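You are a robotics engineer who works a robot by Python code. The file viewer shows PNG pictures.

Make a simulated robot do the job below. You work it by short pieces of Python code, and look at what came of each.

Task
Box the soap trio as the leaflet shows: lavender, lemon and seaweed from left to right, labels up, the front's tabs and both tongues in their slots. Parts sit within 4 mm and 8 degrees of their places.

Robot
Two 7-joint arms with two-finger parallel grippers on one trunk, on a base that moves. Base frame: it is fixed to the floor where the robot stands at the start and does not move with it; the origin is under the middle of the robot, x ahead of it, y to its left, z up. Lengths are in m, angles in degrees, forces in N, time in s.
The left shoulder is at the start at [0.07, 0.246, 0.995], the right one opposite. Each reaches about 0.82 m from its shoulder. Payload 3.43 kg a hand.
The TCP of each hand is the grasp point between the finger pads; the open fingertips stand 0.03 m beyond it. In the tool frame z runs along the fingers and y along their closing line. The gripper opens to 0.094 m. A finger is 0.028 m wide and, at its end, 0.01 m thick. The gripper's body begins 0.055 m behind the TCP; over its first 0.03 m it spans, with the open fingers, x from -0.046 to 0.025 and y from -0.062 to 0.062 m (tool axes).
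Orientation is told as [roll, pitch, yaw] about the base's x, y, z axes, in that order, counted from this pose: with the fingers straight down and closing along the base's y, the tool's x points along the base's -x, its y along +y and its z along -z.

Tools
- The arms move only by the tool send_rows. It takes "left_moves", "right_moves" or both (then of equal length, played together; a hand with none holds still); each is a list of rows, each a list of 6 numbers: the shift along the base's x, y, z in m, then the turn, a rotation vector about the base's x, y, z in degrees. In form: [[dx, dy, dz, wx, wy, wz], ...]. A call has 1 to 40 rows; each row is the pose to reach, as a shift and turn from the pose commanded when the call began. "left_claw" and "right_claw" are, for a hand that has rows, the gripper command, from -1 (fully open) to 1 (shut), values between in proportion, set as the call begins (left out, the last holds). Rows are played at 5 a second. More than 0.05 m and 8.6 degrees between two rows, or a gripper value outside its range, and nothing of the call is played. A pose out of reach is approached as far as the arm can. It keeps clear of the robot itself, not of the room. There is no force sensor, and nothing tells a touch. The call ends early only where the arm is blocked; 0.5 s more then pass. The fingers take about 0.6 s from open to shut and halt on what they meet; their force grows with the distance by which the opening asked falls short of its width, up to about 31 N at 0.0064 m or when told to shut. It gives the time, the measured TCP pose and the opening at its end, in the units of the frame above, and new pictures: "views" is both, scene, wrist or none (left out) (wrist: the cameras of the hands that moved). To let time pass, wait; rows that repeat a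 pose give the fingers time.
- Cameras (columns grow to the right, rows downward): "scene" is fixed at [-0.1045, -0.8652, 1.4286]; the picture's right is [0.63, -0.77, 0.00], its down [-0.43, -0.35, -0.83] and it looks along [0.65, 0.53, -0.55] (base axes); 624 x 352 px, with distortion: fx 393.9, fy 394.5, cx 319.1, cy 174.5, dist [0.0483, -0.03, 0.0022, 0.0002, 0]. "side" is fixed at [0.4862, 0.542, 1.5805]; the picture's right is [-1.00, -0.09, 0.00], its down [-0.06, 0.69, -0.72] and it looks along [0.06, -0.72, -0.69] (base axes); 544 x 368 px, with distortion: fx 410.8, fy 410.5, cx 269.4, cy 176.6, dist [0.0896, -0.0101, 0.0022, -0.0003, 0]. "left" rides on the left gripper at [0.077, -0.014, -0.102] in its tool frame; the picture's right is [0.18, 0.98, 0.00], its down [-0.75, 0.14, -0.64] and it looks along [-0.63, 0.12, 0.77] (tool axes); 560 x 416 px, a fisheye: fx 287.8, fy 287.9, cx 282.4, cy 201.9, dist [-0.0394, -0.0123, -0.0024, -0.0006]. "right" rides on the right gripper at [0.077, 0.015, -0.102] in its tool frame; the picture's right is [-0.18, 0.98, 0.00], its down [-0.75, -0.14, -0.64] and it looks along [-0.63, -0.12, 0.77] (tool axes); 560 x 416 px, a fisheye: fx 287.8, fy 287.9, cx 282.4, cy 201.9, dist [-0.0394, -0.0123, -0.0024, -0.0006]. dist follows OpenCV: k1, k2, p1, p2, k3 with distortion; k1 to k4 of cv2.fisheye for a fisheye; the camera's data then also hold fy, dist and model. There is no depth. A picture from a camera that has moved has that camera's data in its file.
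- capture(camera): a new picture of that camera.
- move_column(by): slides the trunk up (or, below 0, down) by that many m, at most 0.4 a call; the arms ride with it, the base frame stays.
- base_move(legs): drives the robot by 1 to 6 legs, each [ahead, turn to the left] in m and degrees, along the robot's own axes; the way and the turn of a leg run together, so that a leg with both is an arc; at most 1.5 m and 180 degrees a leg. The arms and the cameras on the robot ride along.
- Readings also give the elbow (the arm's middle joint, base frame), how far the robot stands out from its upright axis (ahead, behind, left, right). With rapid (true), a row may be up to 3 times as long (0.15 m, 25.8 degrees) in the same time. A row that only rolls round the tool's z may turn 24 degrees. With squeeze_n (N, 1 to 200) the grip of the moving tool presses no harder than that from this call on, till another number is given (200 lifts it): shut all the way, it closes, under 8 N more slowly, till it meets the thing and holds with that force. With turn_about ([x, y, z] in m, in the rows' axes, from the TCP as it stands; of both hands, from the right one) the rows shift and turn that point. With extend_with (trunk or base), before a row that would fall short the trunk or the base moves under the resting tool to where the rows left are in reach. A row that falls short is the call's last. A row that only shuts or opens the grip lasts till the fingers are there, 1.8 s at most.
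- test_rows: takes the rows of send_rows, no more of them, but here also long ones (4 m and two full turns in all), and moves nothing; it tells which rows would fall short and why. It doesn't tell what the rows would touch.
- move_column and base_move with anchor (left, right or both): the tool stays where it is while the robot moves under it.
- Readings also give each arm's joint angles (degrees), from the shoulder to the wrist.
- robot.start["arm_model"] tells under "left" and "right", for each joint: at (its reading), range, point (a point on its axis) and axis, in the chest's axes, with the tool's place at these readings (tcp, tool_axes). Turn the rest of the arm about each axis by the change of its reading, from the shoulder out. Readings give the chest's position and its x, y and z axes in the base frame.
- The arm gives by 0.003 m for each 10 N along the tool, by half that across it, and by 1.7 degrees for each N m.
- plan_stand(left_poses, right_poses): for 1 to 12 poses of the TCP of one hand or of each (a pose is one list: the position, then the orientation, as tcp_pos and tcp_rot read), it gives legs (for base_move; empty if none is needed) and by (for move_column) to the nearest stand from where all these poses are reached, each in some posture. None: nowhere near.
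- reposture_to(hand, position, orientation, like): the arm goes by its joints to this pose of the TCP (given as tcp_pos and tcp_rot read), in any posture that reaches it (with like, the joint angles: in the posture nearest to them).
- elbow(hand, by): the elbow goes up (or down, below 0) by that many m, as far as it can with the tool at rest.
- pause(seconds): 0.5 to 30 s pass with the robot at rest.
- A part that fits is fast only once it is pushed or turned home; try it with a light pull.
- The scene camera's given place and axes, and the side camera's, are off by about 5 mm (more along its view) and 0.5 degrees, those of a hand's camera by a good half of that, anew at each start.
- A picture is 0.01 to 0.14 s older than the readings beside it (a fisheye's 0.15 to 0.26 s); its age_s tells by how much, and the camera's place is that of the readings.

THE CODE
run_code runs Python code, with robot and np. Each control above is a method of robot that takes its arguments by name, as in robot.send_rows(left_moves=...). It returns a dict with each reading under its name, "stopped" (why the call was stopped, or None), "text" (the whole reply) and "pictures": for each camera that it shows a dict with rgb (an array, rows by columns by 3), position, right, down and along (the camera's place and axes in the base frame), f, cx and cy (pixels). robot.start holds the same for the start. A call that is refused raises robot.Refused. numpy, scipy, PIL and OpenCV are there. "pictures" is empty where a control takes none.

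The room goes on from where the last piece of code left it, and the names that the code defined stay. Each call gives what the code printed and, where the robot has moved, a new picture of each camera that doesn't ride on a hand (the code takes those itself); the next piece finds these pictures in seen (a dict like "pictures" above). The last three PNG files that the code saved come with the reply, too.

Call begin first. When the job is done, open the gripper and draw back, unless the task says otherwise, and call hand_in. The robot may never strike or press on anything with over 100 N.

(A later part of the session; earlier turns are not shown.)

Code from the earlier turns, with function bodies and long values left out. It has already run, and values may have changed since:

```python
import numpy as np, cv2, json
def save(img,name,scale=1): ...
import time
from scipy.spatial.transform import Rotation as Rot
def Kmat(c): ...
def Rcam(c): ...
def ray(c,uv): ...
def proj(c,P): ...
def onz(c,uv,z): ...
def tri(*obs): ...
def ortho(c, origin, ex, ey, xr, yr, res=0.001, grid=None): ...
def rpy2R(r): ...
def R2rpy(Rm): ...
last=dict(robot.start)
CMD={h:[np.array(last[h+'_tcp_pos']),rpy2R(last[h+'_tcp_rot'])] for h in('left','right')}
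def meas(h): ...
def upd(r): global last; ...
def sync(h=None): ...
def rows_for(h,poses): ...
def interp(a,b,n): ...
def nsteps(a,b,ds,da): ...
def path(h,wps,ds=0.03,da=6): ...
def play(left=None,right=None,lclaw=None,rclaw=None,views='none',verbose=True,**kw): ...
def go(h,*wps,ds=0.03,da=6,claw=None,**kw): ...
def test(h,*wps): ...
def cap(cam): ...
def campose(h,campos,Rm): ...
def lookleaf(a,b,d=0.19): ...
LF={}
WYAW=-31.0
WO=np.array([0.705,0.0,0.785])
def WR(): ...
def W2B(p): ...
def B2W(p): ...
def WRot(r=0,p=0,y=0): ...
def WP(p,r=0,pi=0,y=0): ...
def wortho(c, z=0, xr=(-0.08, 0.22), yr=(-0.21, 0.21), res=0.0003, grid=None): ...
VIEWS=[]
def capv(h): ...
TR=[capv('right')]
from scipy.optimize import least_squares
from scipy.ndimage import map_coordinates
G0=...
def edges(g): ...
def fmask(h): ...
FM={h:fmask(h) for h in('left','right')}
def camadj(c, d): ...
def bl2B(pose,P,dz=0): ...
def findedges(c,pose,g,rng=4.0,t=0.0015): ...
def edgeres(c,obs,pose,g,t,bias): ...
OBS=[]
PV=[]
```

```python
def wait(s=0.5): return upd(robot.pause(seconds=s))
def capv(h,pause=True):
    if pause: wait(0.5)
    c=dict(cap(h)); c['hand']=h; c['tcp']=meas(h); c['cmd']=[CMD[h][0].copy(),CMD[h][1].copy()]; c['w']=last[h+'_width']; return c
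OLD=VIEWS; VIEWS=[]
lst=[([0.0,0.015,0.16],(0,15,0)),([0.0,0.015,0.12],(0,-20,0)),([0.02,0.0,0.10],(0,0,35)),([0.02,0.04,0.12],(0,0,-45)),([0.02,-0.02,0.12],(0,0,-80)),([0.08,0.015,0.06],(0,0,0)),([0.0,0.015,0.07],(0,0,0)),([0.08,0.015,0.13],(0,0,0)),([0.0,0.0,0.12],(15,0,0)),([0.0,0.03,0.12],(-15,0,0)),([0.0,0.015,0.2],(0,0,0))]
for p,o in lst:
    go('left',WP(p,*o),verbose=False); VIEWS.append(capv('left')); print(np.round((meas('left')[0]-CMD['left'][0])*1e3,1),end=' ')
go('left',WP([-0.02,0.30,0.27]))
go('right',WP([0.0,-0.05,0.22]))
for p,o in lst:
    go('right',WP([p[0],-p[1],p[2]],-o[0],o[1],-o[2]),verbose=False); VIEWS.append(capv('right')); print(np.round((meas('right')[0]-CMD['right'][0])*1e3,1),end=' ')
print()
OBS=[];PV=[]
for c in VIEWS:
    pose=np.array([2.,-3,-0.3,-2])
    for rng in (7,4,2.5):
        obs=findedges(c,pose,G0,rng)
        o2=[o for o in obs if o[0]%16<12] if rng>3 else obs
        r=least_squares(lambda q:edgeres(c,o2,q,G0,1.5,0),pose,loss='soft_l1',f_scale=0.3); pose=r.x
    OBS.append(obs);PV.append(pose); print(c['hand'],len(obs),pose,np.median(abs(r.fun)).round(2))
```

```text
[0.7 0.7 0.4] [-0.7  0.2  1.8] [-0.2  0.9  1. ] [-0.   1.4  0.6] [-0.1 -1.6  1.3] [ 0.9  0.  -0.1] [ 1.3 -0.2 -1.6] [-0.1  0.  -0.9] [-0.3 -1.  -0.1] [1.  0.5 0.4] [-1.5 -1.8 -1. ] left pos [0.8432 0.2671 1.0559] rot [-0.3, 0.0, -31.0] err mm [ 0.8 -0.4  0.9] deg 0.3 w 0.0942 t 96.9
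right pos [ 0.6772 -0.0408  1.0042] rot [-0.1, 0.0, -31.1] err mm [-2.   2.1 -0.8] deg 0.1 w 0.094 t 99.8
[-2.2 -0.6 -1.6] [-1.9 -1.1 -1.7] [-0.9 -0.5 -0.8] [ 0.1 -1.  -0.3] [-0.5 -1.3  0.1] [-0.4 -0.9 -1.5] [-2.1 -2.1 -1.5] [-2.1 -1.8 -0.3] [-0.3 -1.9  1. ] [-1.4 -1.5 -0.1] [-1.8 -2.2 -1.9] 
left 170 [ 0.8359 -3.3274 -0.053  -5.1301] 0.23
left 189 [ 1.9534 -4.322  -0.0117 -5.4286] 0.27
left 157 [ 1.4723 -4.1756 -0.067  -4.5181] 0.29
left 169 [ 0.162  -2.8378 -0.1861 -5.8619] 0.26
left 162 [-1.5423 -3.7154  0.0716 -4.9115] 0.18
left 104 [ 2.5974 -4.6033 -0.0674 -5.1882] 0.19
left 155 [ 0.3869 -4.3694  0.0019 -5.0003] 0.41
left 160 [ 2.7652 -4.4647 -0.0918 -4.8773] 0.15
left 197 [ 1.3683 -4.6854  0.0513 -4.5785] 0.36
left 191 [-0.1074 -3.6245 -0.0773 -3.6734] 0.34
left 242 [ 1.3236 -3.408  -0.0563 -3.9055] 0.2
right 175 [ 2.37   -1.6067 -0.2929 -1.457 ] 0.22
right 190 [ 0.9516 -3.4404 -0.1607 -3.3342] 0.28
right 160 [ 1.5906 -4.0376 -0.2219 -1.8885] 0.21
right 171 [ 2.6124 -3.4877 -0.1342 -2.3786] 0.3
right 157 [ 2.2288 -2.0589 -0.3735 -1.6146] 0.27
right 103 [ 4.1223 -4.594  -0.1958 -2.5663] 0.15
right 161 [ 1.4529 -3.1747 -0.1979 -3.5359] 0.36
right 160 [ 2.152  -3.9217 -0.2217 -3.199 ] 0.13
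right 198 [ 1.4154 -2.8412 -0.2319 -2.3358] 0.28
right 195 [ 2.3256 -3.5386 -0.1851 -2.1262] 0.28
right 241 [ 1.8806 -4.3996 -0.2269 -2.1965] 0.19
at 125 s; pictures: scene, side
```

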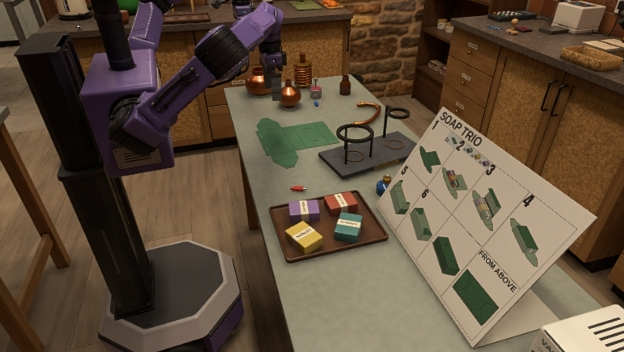

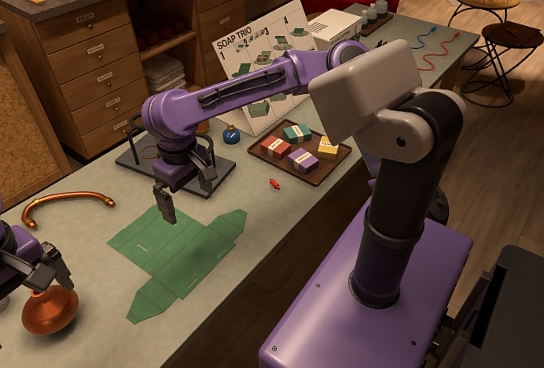

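```python
for c in VIEWS[:4]+VIEWS[11:15]:
    p,Rm=c['tcp']; print(c['hand'],Rm.T@(c['position']-p)*1e3, Rm.T@c['along'])
keys=['lip','lipy','hw','sy','dx','te','ly','fe','tab','s0','s1','l0','l1']
def unpack(x):
    pose=x[:4]; d={'left':x[4:10],'right':x[10:16]}; g=dict(G0); g.update(zip(keys,x[16:16+len(keys)])); k=16+len(keys)
    return pose,d,g,x[k],x[k+1:k+3],x[k+3:].reshape(-1,6)
def resall(x):
    pose,d,g,t,bias,pv=unpack(x); out=[]
    for i,c in enumerate(VIEWS):
        c2=camadj(c,d[c['hand']]+pv[i]); out.append(edgeres(c2,OBS[i],pose,g,t,bias[int(c['hand']=='right')])/0.4)
    out.append((pv/np.array([.6,.6,.6,.1,.1,.1])).ravel())
    out.append(x[4:16]/np.array([3,3,3,.4,.4,.4]*2))
    return np.concatenate(out)
x0=np.r_[[1.5,-3.5,-0.1,-3],np.zeros(12),[G0[k] for k in keys],1.5,0,0,np.zeros(6*len(VIEWS))]
t0=time.time(); r=least_squares(resall,x0,loss='soft_l1',f_scale=2,max_nfev=12); print(time.time()-t0)
pose,CAL,G,TH,bias,pv=unpack(r.x)
print(pose,CAL,{k:round(float(v),2) for k,v in G.items()},TH,bias,np.median(abs(r.fun))*0.4,sep='\n')
for i,c in enumerate(VIEWS):
    print(c['hand'],np.round(c['tcp'][1]@pv[i,:3],1),np.round(pv[i,3:],2),'meas-cmd',np.round((c['tcp'][0]-c['cmd'][0])*1e3,1))
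```

```text
left [ 77.2614 -14.1841 -99.5481] [-0.6313  0.1182  0.7665]
left [ 77.1981 -13.4482 -98.5704] [-0.6315  0.1187  0.7662]
left [  77.5116  -14.7498 -101.6354] [-0.6289  0.1163  0.7687]
left [ 76.3334 -13.2501 -99.5903] [-0.6305  0.1157  0.7674]
right [  76.0321   15.9209 -103.1362] [-0.6308 -0.1147  0.7674]
right [  77.32     14.8907 -102.0391] [-0.6298 -0.1175  0.7679]
right [  77.0013   14.6469 -102.4658] [-0.6321 -0.1176  0.7659]
right [  77.8399   14.145  -101.6512] [-0.6317 -0.1167  0.7664]
108.5524115562439
[ 1.6184 -2.7481 -0.3658 -5.8872]
{'left': array([ 1.1383,  1.2915, -1.6371, -0.0959, -0.14  ,  0.3057]), 'right': array([ 1.759 ,  1.8635,  0.6045,  0.1554, -0.0893,  0.1881])}
{'lip': -52.97, 'lipy': 88.88, 'hw': 41.06, 'sy': 130.17, 'dx': 18.28, 'ty': 170.0, 'te': 182.24, 'ly': 86.74, 'fe': 199.38, 'tab': 201.37, 's0': -42.89, 's1': -39.45, 'l0': 44.98, 'l1': 48.69, 'la': 102.0, 'lb': 138.0, 'sa': 32.5, 'sb': 62.5}
2.2599897727484466
[-0.2518 -0.2297]
0.06819985307283305
left [-0.2 -0.1  0.8] [ 0.05 -0.    0.03] meas-cmd [0.7 0.7 0.4]
left [-0.4  0.2  0.5] [ 0.03 -0.    0.02] meas-cmd [-0.7  0.2  1.8]
left [ 0.4 -0.4 -0.8] [-0.01 -0.04 -0.05] meas-cmd [-0.2  0.9  1. ]
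left [-0.5 -0.3  0.7] [-0.15 -0.01 -0.02] meas-cmd [-0.   1.4  0.6]
left [ 0.8 -0.4 -0.1] [-0.09  0.06 -0.02] meas-cmd [-0.1 -1.6  1.3]
left [-0.   0.4 -0.1] [ 0.02 -0.01 -0.02] meas-cmd [ 0.9  0.  -0.1]
left [ 0.5 -0.   0.1] [ 0.01 -0.04  0.01] meas-cmd [ 1.3 -0.2 -1.6]
left [-0.2  0.5 -0.1] [ 0.07  0.01 -0.04] meas-cmd [-0.1  0.  -0.9]
left [-0.4  0.4 -0.2] [-0.05 -0.04  0.05] meas-cmd [-0.3 -1.  -0.1]
left [ 0.8 -0.8 -0.5] [0.03 0.04 0.  ] meas-cmd [1.  0.5 0.4]
left [-0.5 -0.2 -0.1] [0.05 0.03 0.03] meas-cmd [-1.5 -1.8 -1. ]
right [-0.6 -0.7 -0.5] [0.1  0.02 0.04] meas-cmd [-2.2 -0.6 -1.6]
right [ 0.  -0.1  0.6] [ 0.04 -0.11 -0.  ] meas-cmd [-1.9 -1.1 -1.7]
right [-0.1 -0.2 -0.7] [-0.08  0.09 -0.01] meas-cmd [-0.9 -0.5 -0.8]
right [-0.1  0.2 -0.1] [ 0.03  0.04 -0.04] meas-cmd [ 0.1 -1.  -0.3]
right [ 0.4 -0.2 -0.9] [-0.08 -0.03 -0.1 ] meas-cmd [-0.5 -1.3  0.1]
right [-0.2  0.8 -0.4] [-0.02  0.09  0.02] meas-cmd [-0.4 -0.9 -1.5]
right [ 0.  -0.2  0.9] [ 0.01 -0.03  0.06] meas-cmd [-2.1 -2.1 -1.5]
right [ 0.6 -0.   0.4] [ 0.04 -0.07 -0.  ] meas-cmd [-2.1 -1.8 -0.3]
right [0.2 0.1 0.4] [-0.   -0.03  0.  ] meas-cmd [-0.3 -1.9  1. ]
right [-0.4 -0.1 -0.1] [0.03 0.06 0.07] meas-cmd [-1.4 -1.5 -0.1]
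right [0.1 0.8 0.4] [-0.05 -0.03 -0.03] meas-cmd [-1.8 -2.2 -1.9]
at 125 s; pictures: none, as the robot has not moved
```

```python
def toolcam(c):
    # camera in tool frame with calibration
    h=c['hand']; s=-1 if h=='left' else 1
    ref=[v for v in VIEWS if v['hand']==h]
    pos=np.mean([v['tcp'][1].T@(v['position']-v['tcp'][0]) for v in ref],0)
    Rm=Rot.from_matrix([v['tcp'][1].T@Rcam(v).T for v in ref]).mean().as_matrix()
    Rm=Rot.from_rotvec(np.radians(CAL[h][3:])).as_matrix()@Rm
    c2=dict(c); c2['position']=pos+CAL[h][:3]/1e3; c2['right'],c2['down'],c2['along']=Rm.T
    return c2
c=dict(LF['3']); c['hand']='right'; ct=toolcam(c); print(ct['position'],toolcam(VIEWS[0])['position'])
ct['rgb']=(255*(ct['rgb']/255.)**0.6).astype(np.uint8)
a=ortho(ct,[0.014,0,0],[0,1,0],[0,0,1],(-0.09,0.09),(-0.06,0.05),0.00012,0.01)
b=ortho(ct,[0,0.047,0],[1,0,0],[0,0,1],(-0.03,0.03),(-0.06,0.05),0.00012,0.01)
b2=ortho(ct,[0,-0.047,0],[1,0,0],[0,0,1],(-0.03,0.03),(-0.06,0.05),0.00012,0.01)
save(a,'a.png'); save(np.hstack([b,b2]),'b.png')
```

```text
[ 0.0788  0.0166 -0.1013] [ 0.0787 -0.0131 -0.1024]
at 125 s; pictures: a.png, b.png
```

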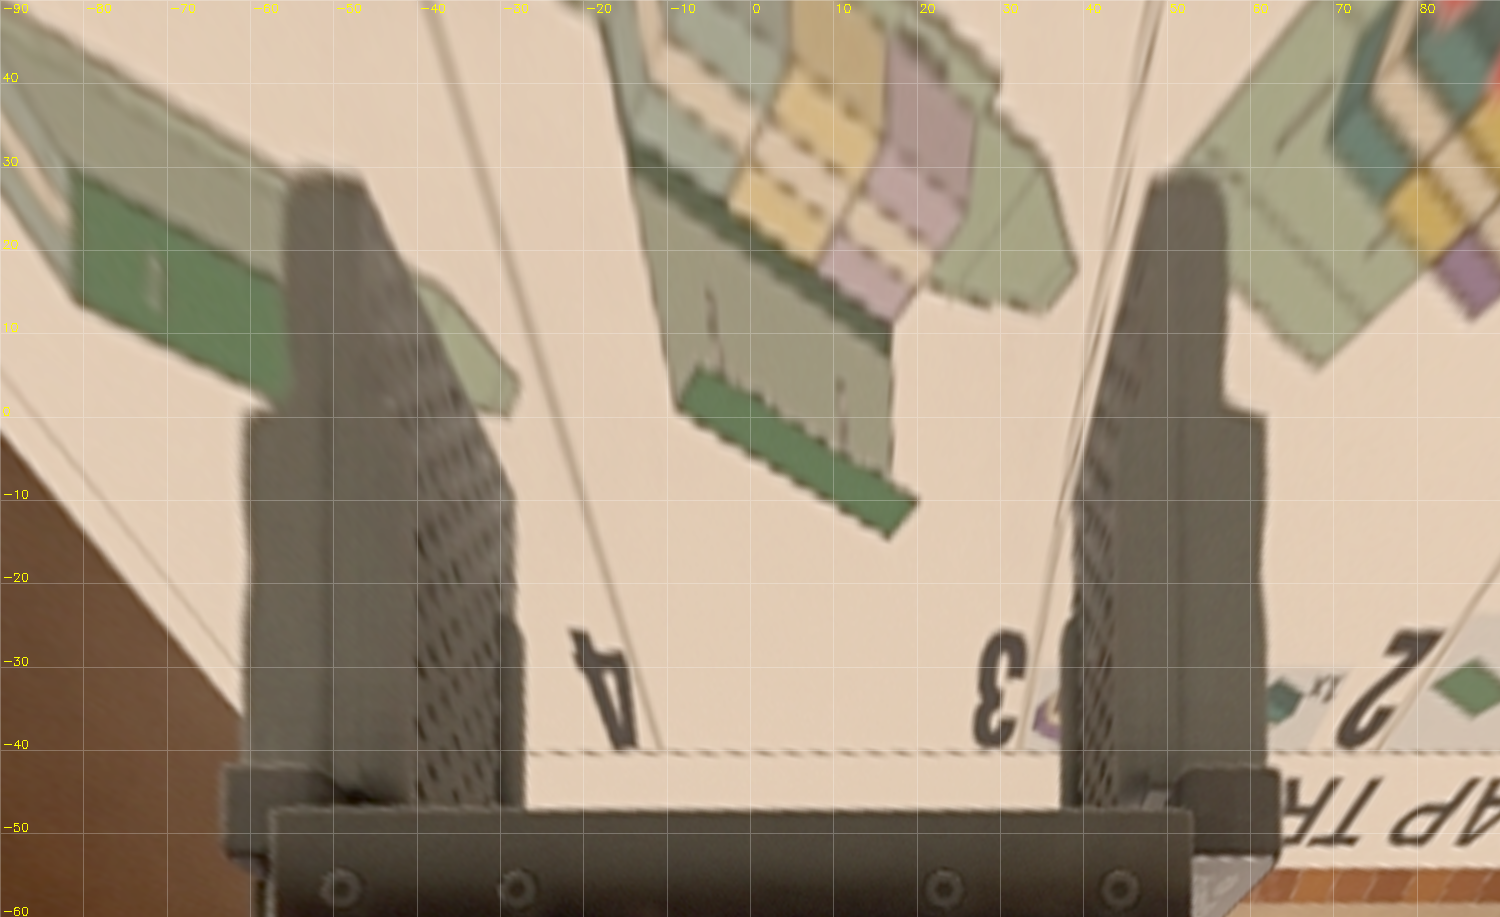

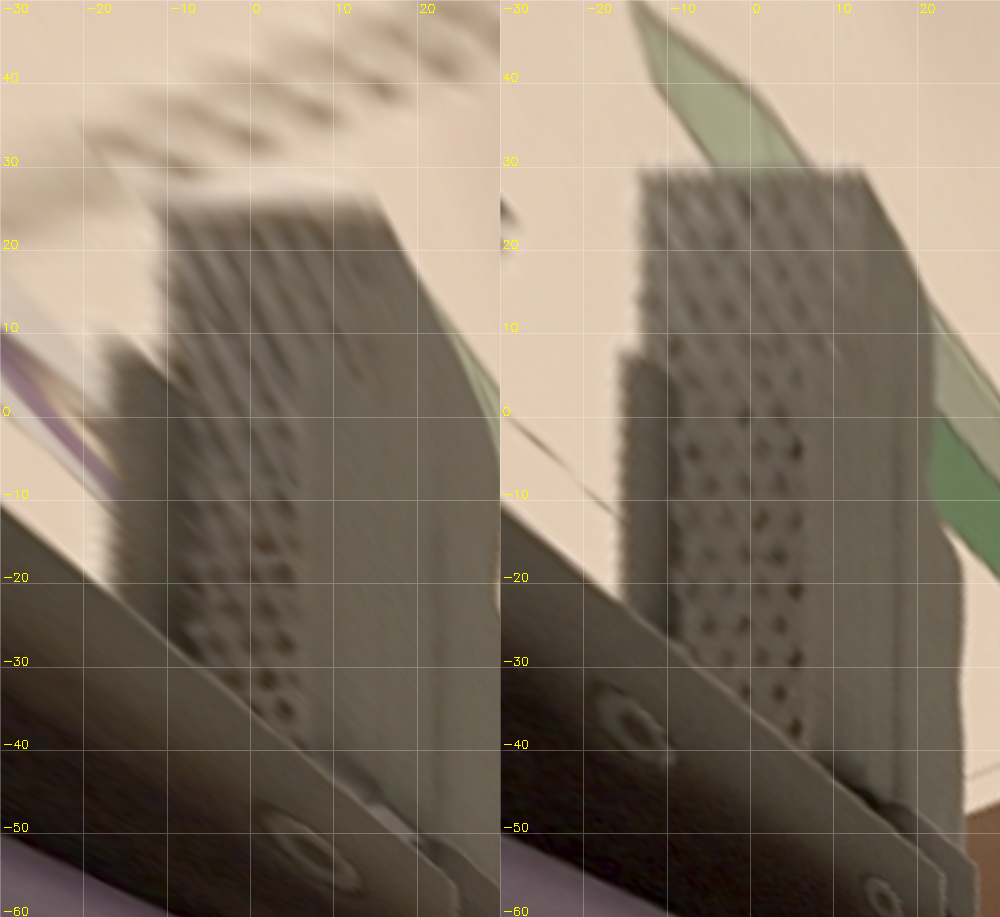

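```python
def capc(h,pause=True):
    c=capv(h,pause); c2=camadj(c,CAL[h]); return c2
WO_old=WO.copy()
WO=W2B([pose[0]/1e3,pose[1]/1e3,pose[3]/1e3]); WYAW=WYAW+pose[2]; print(WO,WYAW)
TR=[]
for p,o in [([0.0,-0.43,0.2],(0,0,0)),([0.04,-0.50,0.13],(0,0,0)),([-0.02,-0.50,0.12],(0,0,0)),([-0.02,-0.39,0.12],(0,0,0))]:
    go('right',WP(p,*o)); TR.append(capc('right'))
ims=[wortho(c,0.035,(-0.11,0.13),(-0.57,-0.33),0.0003,0.02) for c in TR]
save(np.vstack([np.hstack(ims[:2]),np.hstack(ims[2:])]),'a.png')
```

```text
[ 0.705  -0.0032  0.7791] -31.365755323597618
right pos [ 0.4801 -0.3722  0.9768] rot [0.2, 0.1, -31.4] err mm [-1.1 -1.9 -2.3] deg 0.2 w 0.094 t 128.2
right pos [ 0.4779 -0.4534  0.9063] rot [0.1, 0.1, -31.4] err mm [-1.  -2.5 -2.8] deg 0.1 w 0.094 t 130.1
right pos [ 0.4272 -0.4215  0.8992] rot [0.0, -0.1, -31.4] err mm [-0.4 -1.8  0.1] deg 0.1 w 0.094 t 131.7
right pos [ 0.4807 -0.3277  0.8976] rot [-0.1, 0.0, -31.4] err mm [-4.2 -1.9 -1.5] deg 0.1 w 0.094 t 133.5
at 134 s; pictures: scene, side, a.png
```

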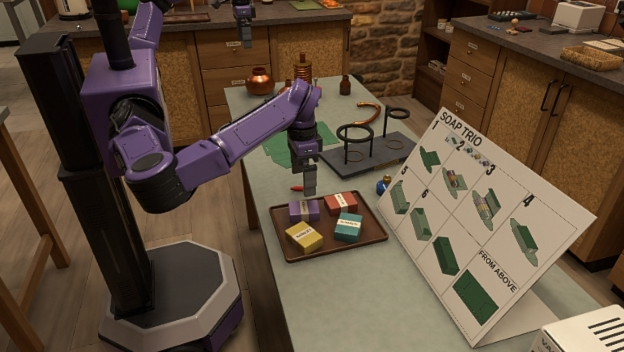

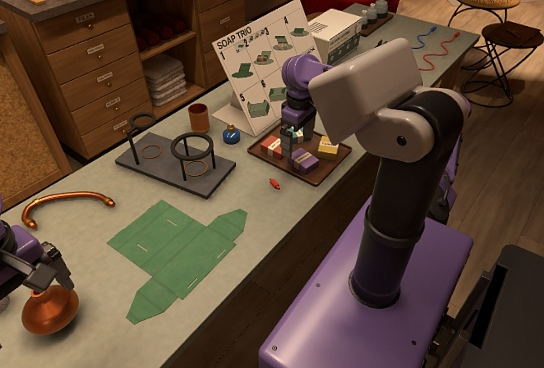

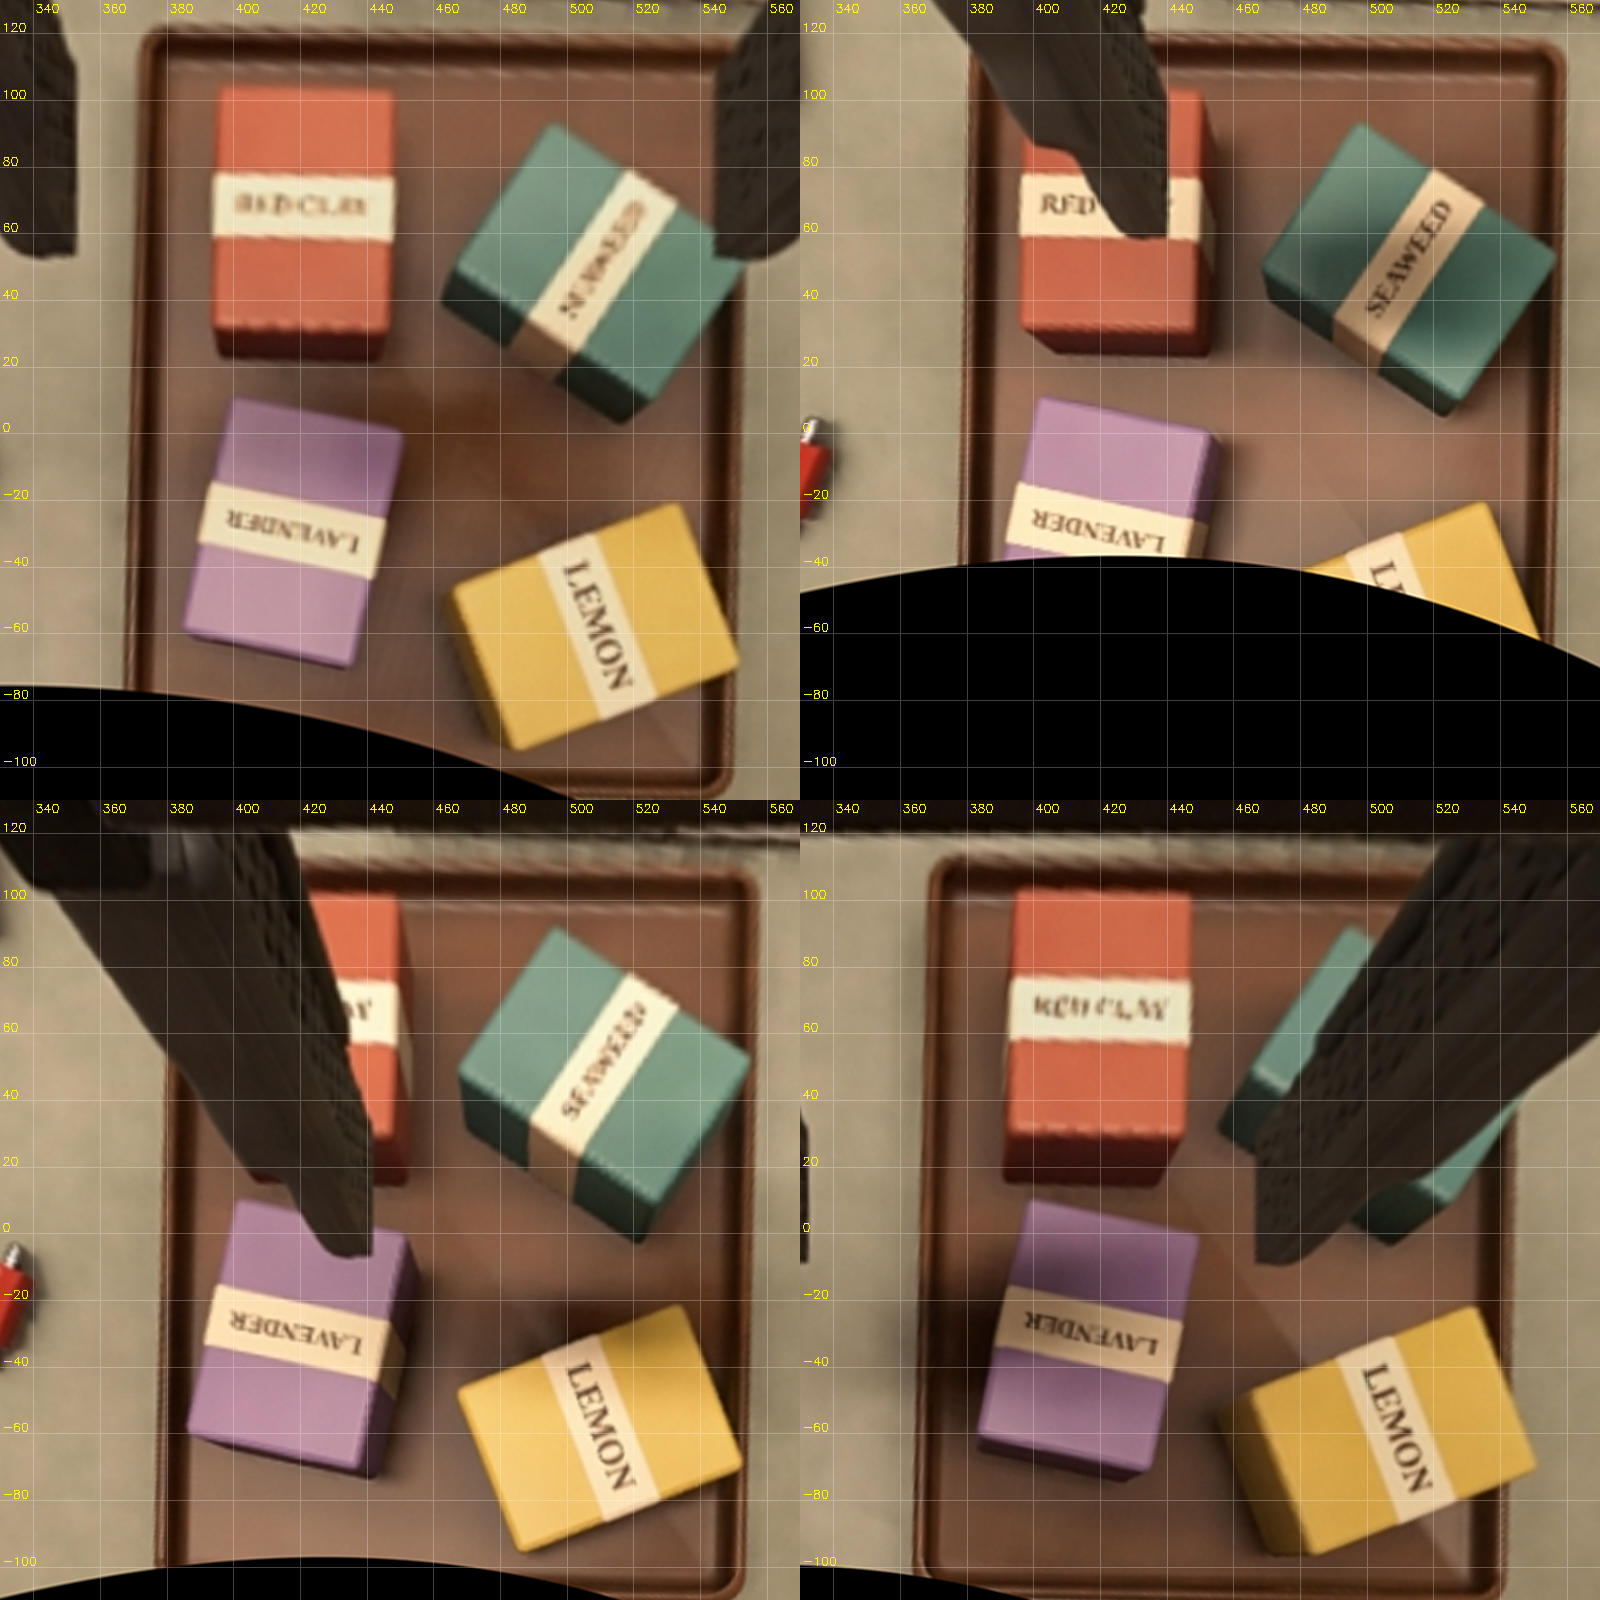

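```python
G['dx']=18.28
def selfloc(c,pose0=(0,0,0,0),rngs=(5,2.5),sel=None):
    pose=np.array(pose0,float)
    for rng in rngs:
        obs=findedges(c,pose,G,rng)
        if sel: obs=[o for o in obs if o[0]%16 in sel]
        o2=[o for o in obs if o[0]%16<12] if rng>3 else obs
        r=least_squares(lambda q:edgeres(c,o2,q,G,TH,-0.24),pose,loss='soft_l1',f_scale=0.3); pose=r.x
    return pose,len(obs),np.median(abs(r.fun))
go('right',WP([-0.02,-0.39,0.16]),WP([-0.07,-0.10,0.16]),WP([-0.07,-0.0,0.10]),WP([-0.07,-0.0,0.04]))
c0=None
for z in [0.040,0.036,0.034,0.033,0.032,0.031,0.030,0.029,0.028]:
    go('right',WP([-0.07,0,z]),verbose=False); c=capc('right')
    if c0 is None: c0=c
    c2=dict(c0); c2['rgb']=c['rgb']
    ps,n,e=selfloc(c2,ps if z<0.04 else (0,0,0,0))
    print(z,'meas',B2W(c['tcp'][0])*1e3,last['right_tcp_rot'],'vis',ps,n,round(e,2),'own',selfloc(c)[0])
save(c['rgb'][::-1,::-1],'a.png',2)
go('right',WP([-0.07,-0.0,0.06]))
```

```text
right pos [0.6429 0.0322 0.8197] rot [0.0, -0.1, -31.4] err mm [-2.3 -1.   0.6] deg 0.1 w 0.094 t 138.2
0.04 meas [-71.198   -2.0722  40.7872] [0.0, -0.1, -31.4] vis [0.5876 0.1863 0.0396 0.3222] 74 0.13 own [0.5876 0.1863 0.0396 0.3222]
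0.036 meas [-70.0506  -1.8412  37.1872] [0.0, -0.1, -31.4] vis [0.5229 0.0098 0.0203 4.5425] 74 0.14 own [-1.9344 -0.1752 -0.1226 -0.1858]
0.034 meas [-70.336   -2.7179  34.3872] [0.0, -0.1, -31.4] vis [ 0.435  -0.0608  0.0327  6.7135] 74 0.15 own [-0.4519  0.1448  0.0429 -0.0382]
0.033 meas [-71.6624  -1.8868  33.4872] [0.0, -0.1, -31.4] vis [ 0.3197 -0.2184  0.0382  7.8754] 75 0.14 own [-0.1047 -0.3071  0.0294  0.5071]
0.032 meas [-70.0172  -1.7038  31.6872] [0.0, -0.1, -31.4] vis [ 0.2531 -0.2444  0.0167  9.0065] 73 0.17 own [-0.8267  2.0437 -0.007  -0.0582]
0.031 meas [-70.7898  -1.5891  31.6872] [0.0, -0.1, -31.4] vis [ 0.2121 -0.3881  0.0479  9.9153] 74 0.15 own [-0.8382 -0.2631  0.0966 -0.669 ]
0.03 meas [-70.7565  -1.4517  31.6872] [0.0, -0.1, -31.4] vis [ 0.204  -0.5303  0.0578  9.9178] 74 0.17 own [-0.8007 -0.3405  0.0918 -0.6231]
0.029 meas [-70.7565  -1.4517  31.6872] [0.0, -0.1, -31.4] vis [ 0.2087 -0.5235  0.0577  9.9141] 74 0.16 own [-0.9204 -0.2933  0.0933 -0.6278]
0.028 meas [-70.7565  -1.4517  31.6872] [0.0, -0.1, -31.4] vis [ 0.199  -0.5251  0.0559  9.9241] 74 0.17 own [-0.846  -0.2438  0.0941 -0.6221]
right pos [0.647  0.0317 0.8407] rot [0.0, -0.1, -31.4] err mm [ 1.8 -1.5  1.6] deg 0.1 w 0.094 t 147.4
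at 147 s; pictures: scene, side, a.png
```

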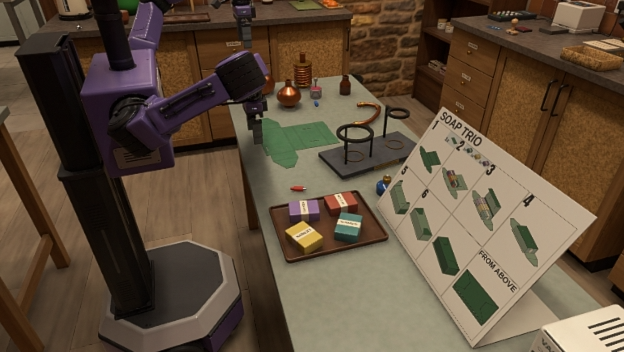

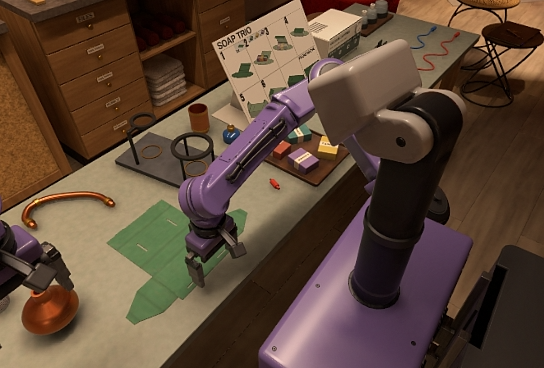

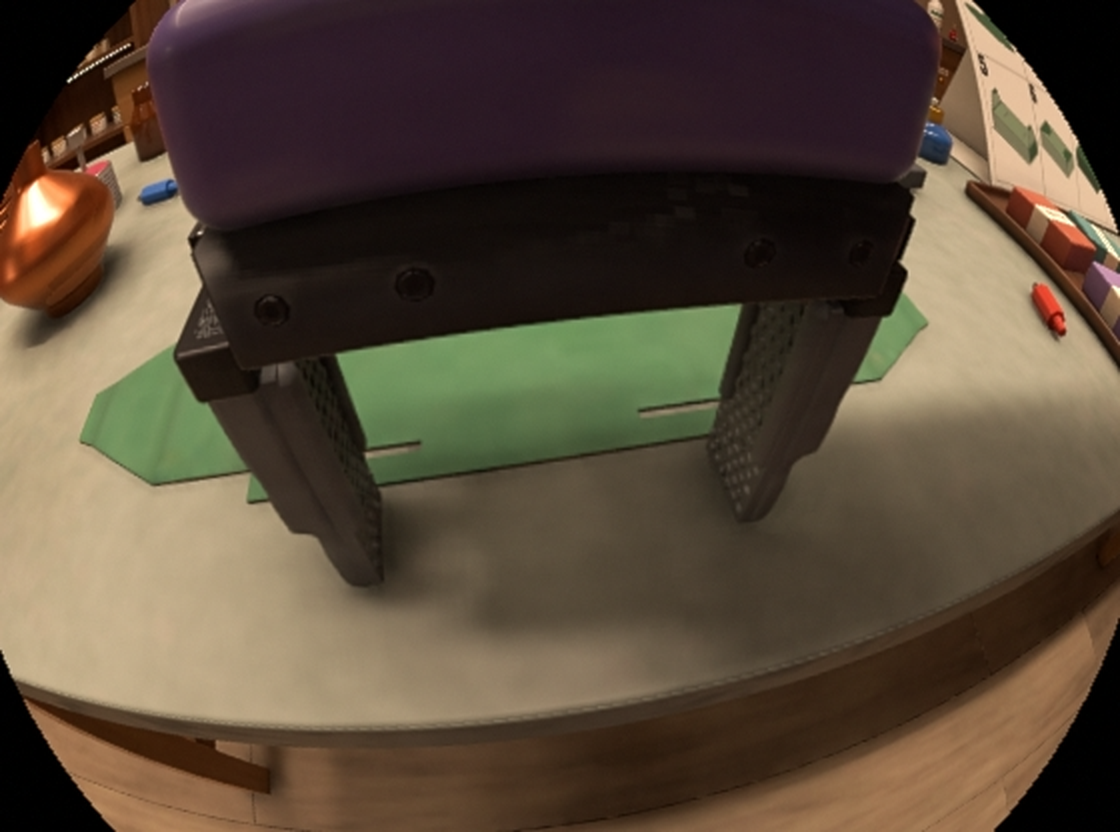

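```python
CMD['right'][0]=CMD['right'][0]+np.array([-1.2,-1.4,0.0])/1e3
TIP=0.031
def claw_for(w): return 1-2*w/0.094
print(last['right_joint angles'])
go('right',WP([-0.05,-0.1,0.16]),WP([-0.029,-0.418,0.16],0,0,77.9),claw=claw_for(0.086))
print(last['right_joint angles'])
test('right',WP([-0.029,-0.418,0.04],0,0,77.9),WP([-0.029,-0.418,0.16],0,0,77.9),WP([0,-0.2,0.16],0,0,0),WP([0,0.055,0.16],0,0,-90),WP([0,0.055,0.04],0,0,-90))
go('right',WP([-0.029,-0.418,0.085],0,0,77.9))
c=capc('right')
def drawrect(im,xr,yr,res,cx,cy,yaw,lx,ly,col=(255,0,0)):
    a=np.radians(yaw); ex=np.array([np.cos(a),np.sin(a)]); ey=np.array([-ex[1],ex[0]])
    pts=[np.array([cx,cy])+sx*lx/2*ex+sy*ly/2*ey for sx,sy in((1,1),(1,-1),(-1,-1),(-1,1))]
    uv=np.array([[(yr[1]-p[1])/res,(xr[1]-p[0])/res] for p in pts])
    cv2.polylines(im,[np.round(uv*16).astype(np.int32)],True,col,1,cv2.LINE_AA,4); return im
def soapview(c,cx,cy,yaw,z=0.0315):
    xr=(cx-0.07,cx+0.07); yr=(cy-0.07,cy+0.07); res=0.00014
    im=wortho(c,z,xr,yr,res,0.01); return drawrect(im,xr,yr,res,cx,cy,yaw,0.073,0.0535)
save(soapview(c,-0.029,-0.418,-12.1),'a.png'); save(c['rgb'][::-1,::-1],'b.png',2)
```

```text
[120.8, 22.8, 67.7, 114.6, -42.5, -84.2, 107.5]
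right pos [ 0.4627 -0.3441  0.9377] rot [0.3, -0.1, 46.6] err mm [ 0.1  0.9 -1.4] deg 0.3 w 0.0862 t 151.5
[130.5, 85.4, 69.7, 107.3, -27.5, -138.7, -1.1]
every row is in reach
right pos [ 0.4625 -0.3443  0.8631] rot [-0.1, 0.2, 46.3] err mm [-0.1  0.7 -1. ] deg 0.3 w 0.0862 t 152.5
at 153 s; pictures: scene, side, a.png, b.png
```

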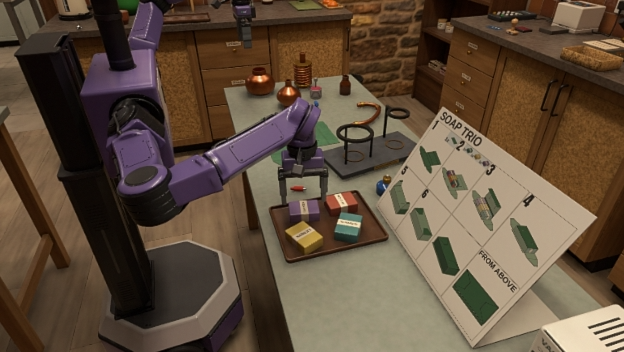

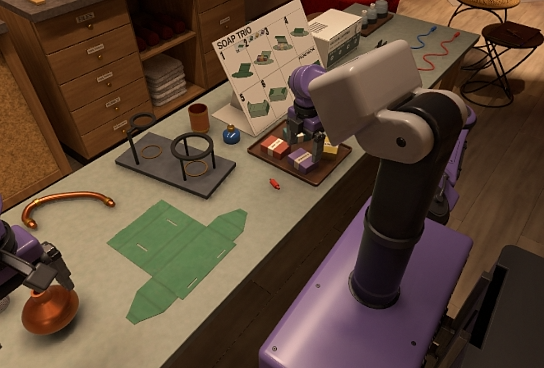

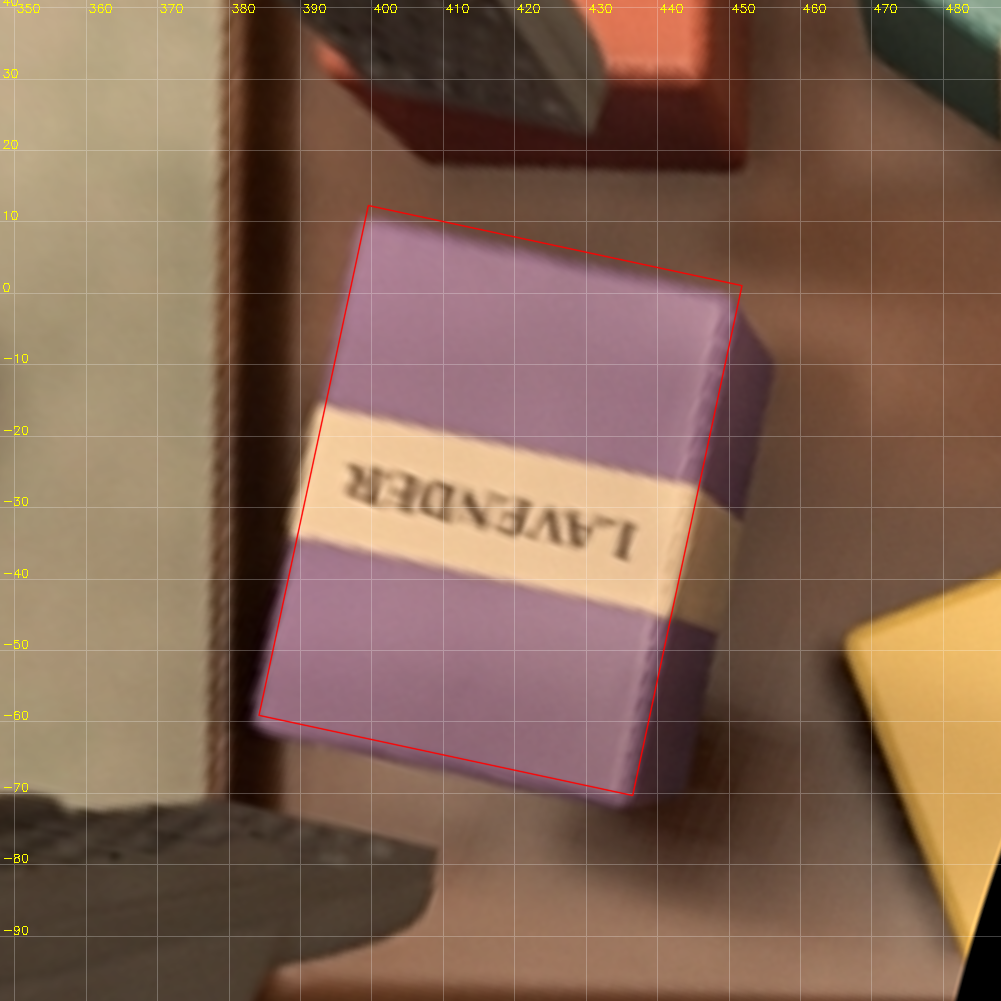

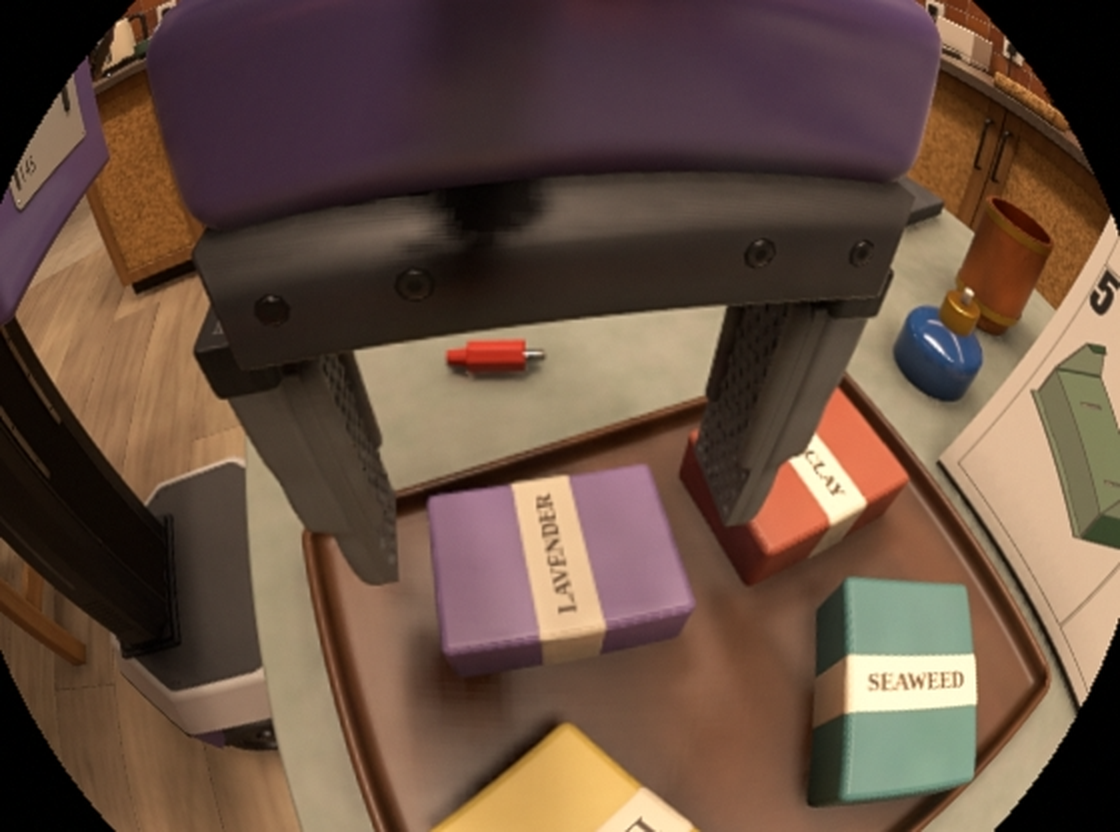

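```python
go('right',WP([-0.0303,-0.4173,0.10],0,0,77.9),WP([-0.0303,-0.4173,0.10],0,0,167.9),da=8,claw=claw_for(0.070))
print(last['right_joint angles'])
go('right',WP([-0.0303,-0.4173,0.075],0,0,167.9))
c=capc('right'); save(soapview(c,-0.0303,-0.4173,-12.1),'a.png')
```

```text
right pos [ 0.4603 -0.3432  0.8776] rot [0.0, -0.2, 136.6] err mm [-1.6  0.5 -1.5] deg 0.2 w 0.0703 t 156.0
[127.3, 89.1, 64.6, 111.4, -40.5, -125.9, -100.0]
right pos [ 0.4624 -0.3424  0.8537] rot [0.1, -0.2, 136.5] err mm [ 0.5  1.3 -0.4] deg 0.2 w 0.0703 t 156.7
at 157 s; pictures: scene, side, a.png
```

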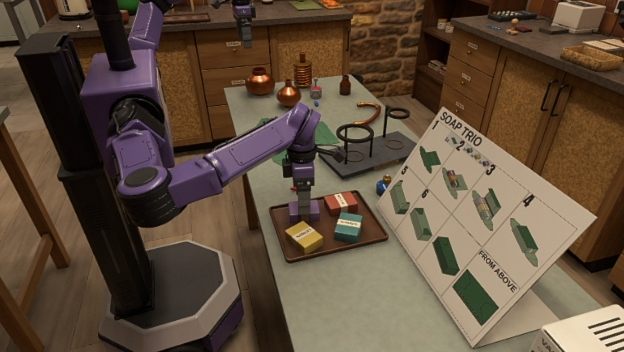

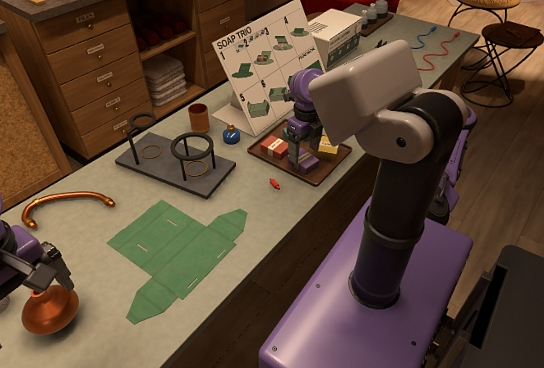

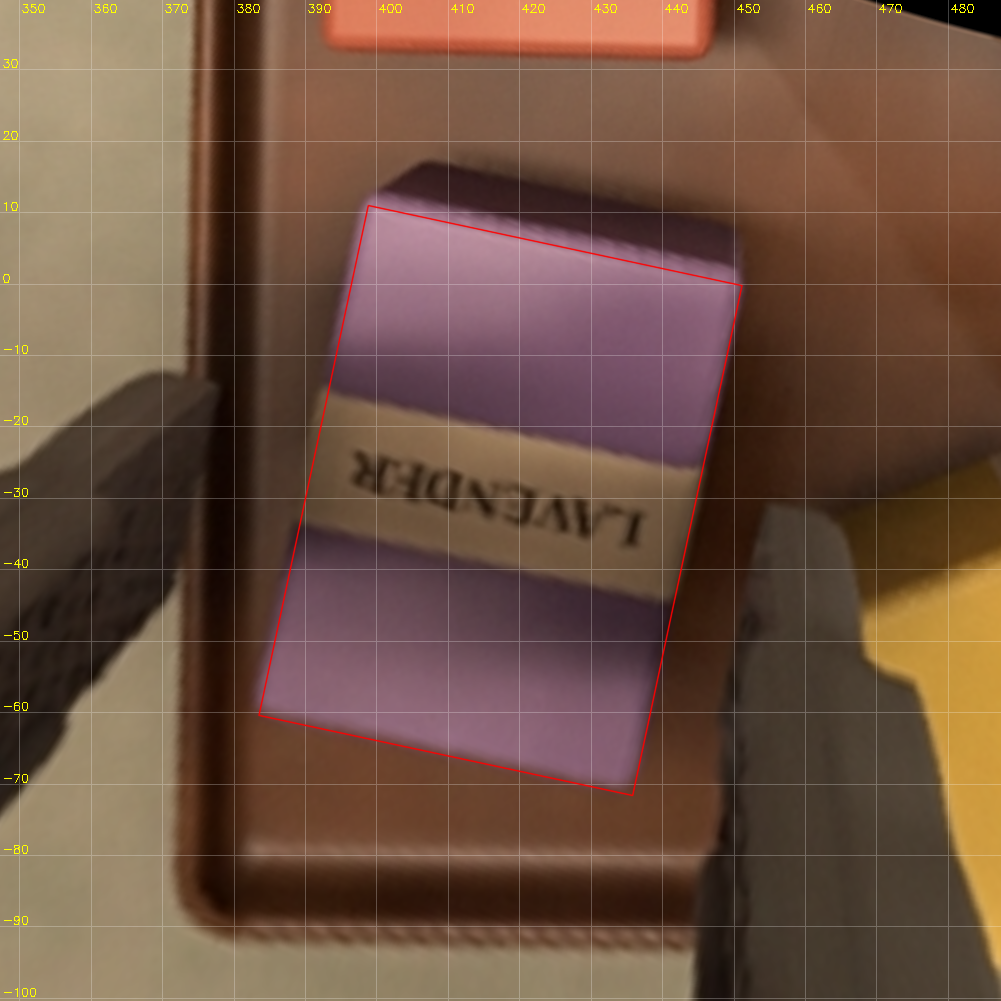

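```python
P=[-0.0297,-0.4171]
go('right',WP(P+[0.075],0,0,167.9),claw=claw_for(0.065))
go('right',WP(P+[0.047],0,0,167.9),ds=0.01)
def grip(h,claw,sq=None,n=1):
    kw={} if sq is None else {'squeeze_n':sq}
    return play(**{h:[tuple(CMD[h])]*n,h[0]+'claw':claw},**kw)
grip('right',1,15); wait(0.5); print(last['right_width'])
go('right',WP(P+[0.06],0,0,167.9),ds=0.007); go('right',WP(P+[0.17],0,0,167.9))
c=capc('right'); HL=c
def heldview(c,z):
    ct=toolcam(c); im=ortho(ct,[0,0,z],[0,-1,0],[-1,0,0],(-0.06,0.06),(-0.06,0.06),0.00012,0.01); return im
save(heldview(c,0.047-0.0315),'a.png'); save(c['rgb'][::-1,::-1],'b.png',2)
```

```text
right pos [ 0.4617 -0.3425  0.854 ] rot [0.0, -0.2, 136.5] err mm [-0.8  1.4 -0.1] deg 0.2 w 0.0653 t 157.9
right pos [ 0.4627 -0.3436  0.824 ] rot [0.0, -0.2, 136.5] err mm [ 0.2  0.3 -2.1] deg 0.2 w 0.0653 t 159.1
right pos [ 0.4625 -0.3425  0.8256] rot [-0.1, 0.0, 136.5] err mm [-0.   1.4 -0.5] deg 0.1 w 0.0547 t 159.8
0.0547
right pos [ 0.462  -0.3424  0.8384] rot [-0.1, 0.0, 136.5] err mm [-0.5  1.5 -0.7] deg 0.1 w 0.0547 t 161.2
right pos [ 0.4615 -0.3454  0.9476] rot [-0.1, 0.0, 136.4] err mm [-1.  -1.5 -1.5] deg 0.2 w 0.0547 t 162.5
at 163 s; pictures: scene, side, a.png, b.png
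```

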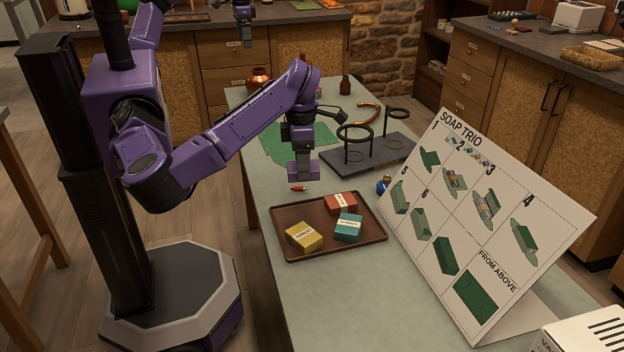

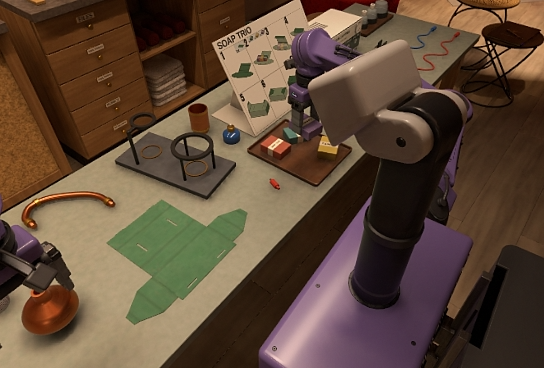

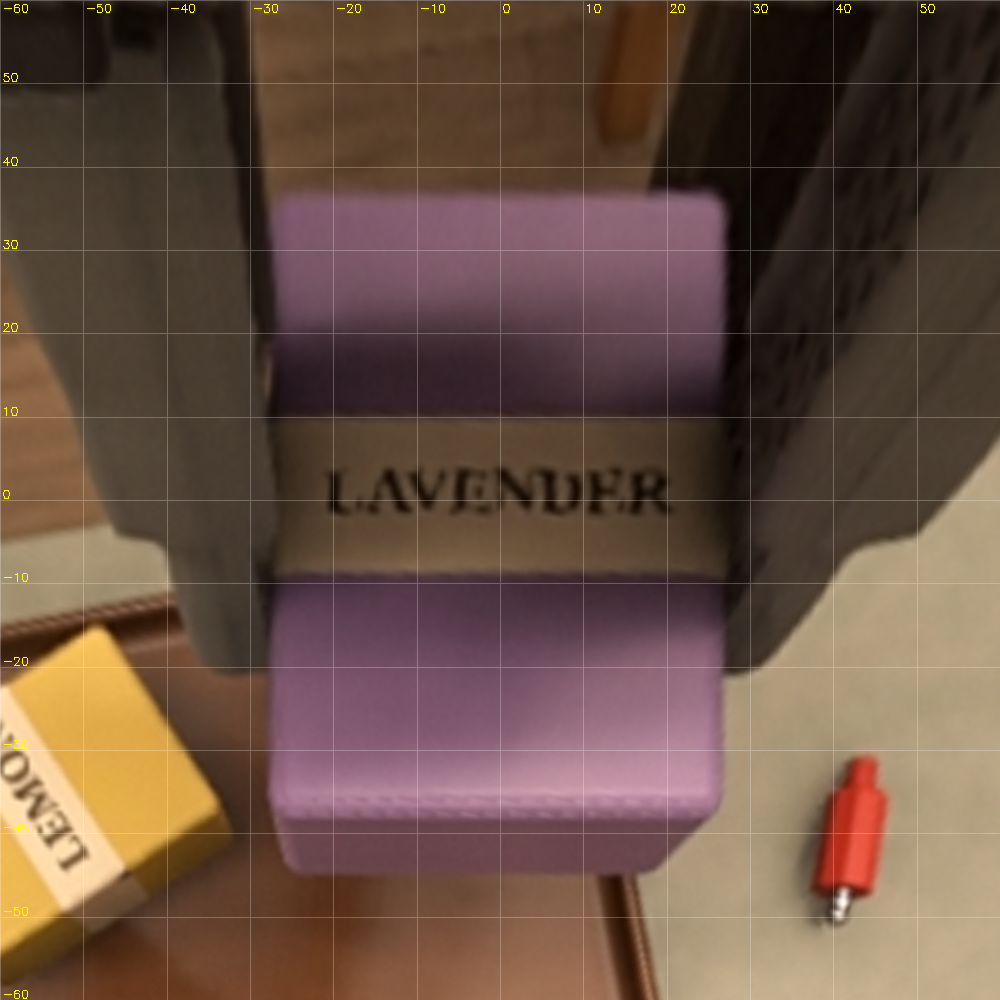

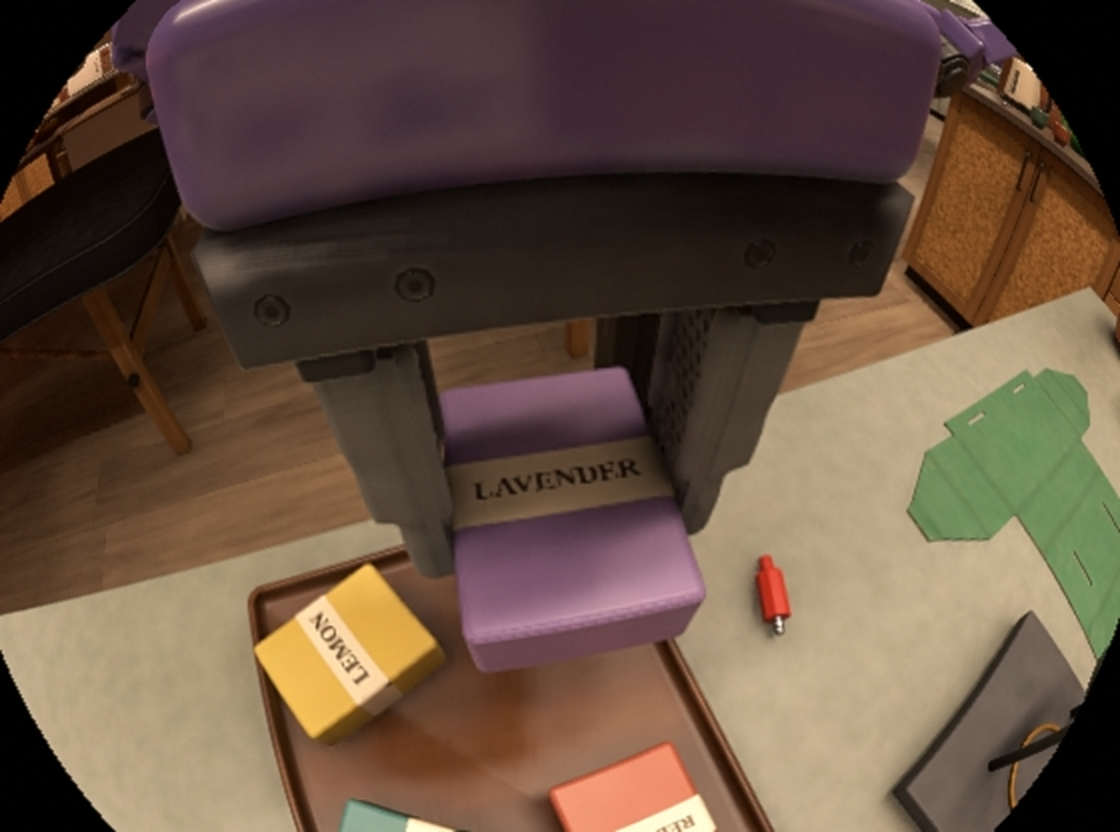

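```python
go('right',WP([-0.03,-0.30,0.17],0,0,100),WP([-0.02,-0.12,0.17],0,0,30),WP([0,0.0565,0.12],0,0,0),WP([0,0.0565,0.055],0,0,0),da=8)
c=capc('right'); print(selfloc(c),B2W(c['tcp'][0]),B2W(c['position']-c['tcp'][1]@toolcam(c)['position']))
save(c['rgb'][::-1,::-1],'b.png',2)
```

```text
right pos [0.7361 0.0456 0.8329] rot [-0.1, 0.0, -31.3] err mm [ 1.7  0.5 -1.2] deg 0.1 w 0.0547 t 169.1
(array([-0.3122, -0.2846,  0.0294, -0.7672]), 136, np.float64(0.10372679652913382)) [0.0012 0.0581 0.0543] [0.001  0.0566 0.0533]
at 170 s; pictures: scene, side, b.png
```

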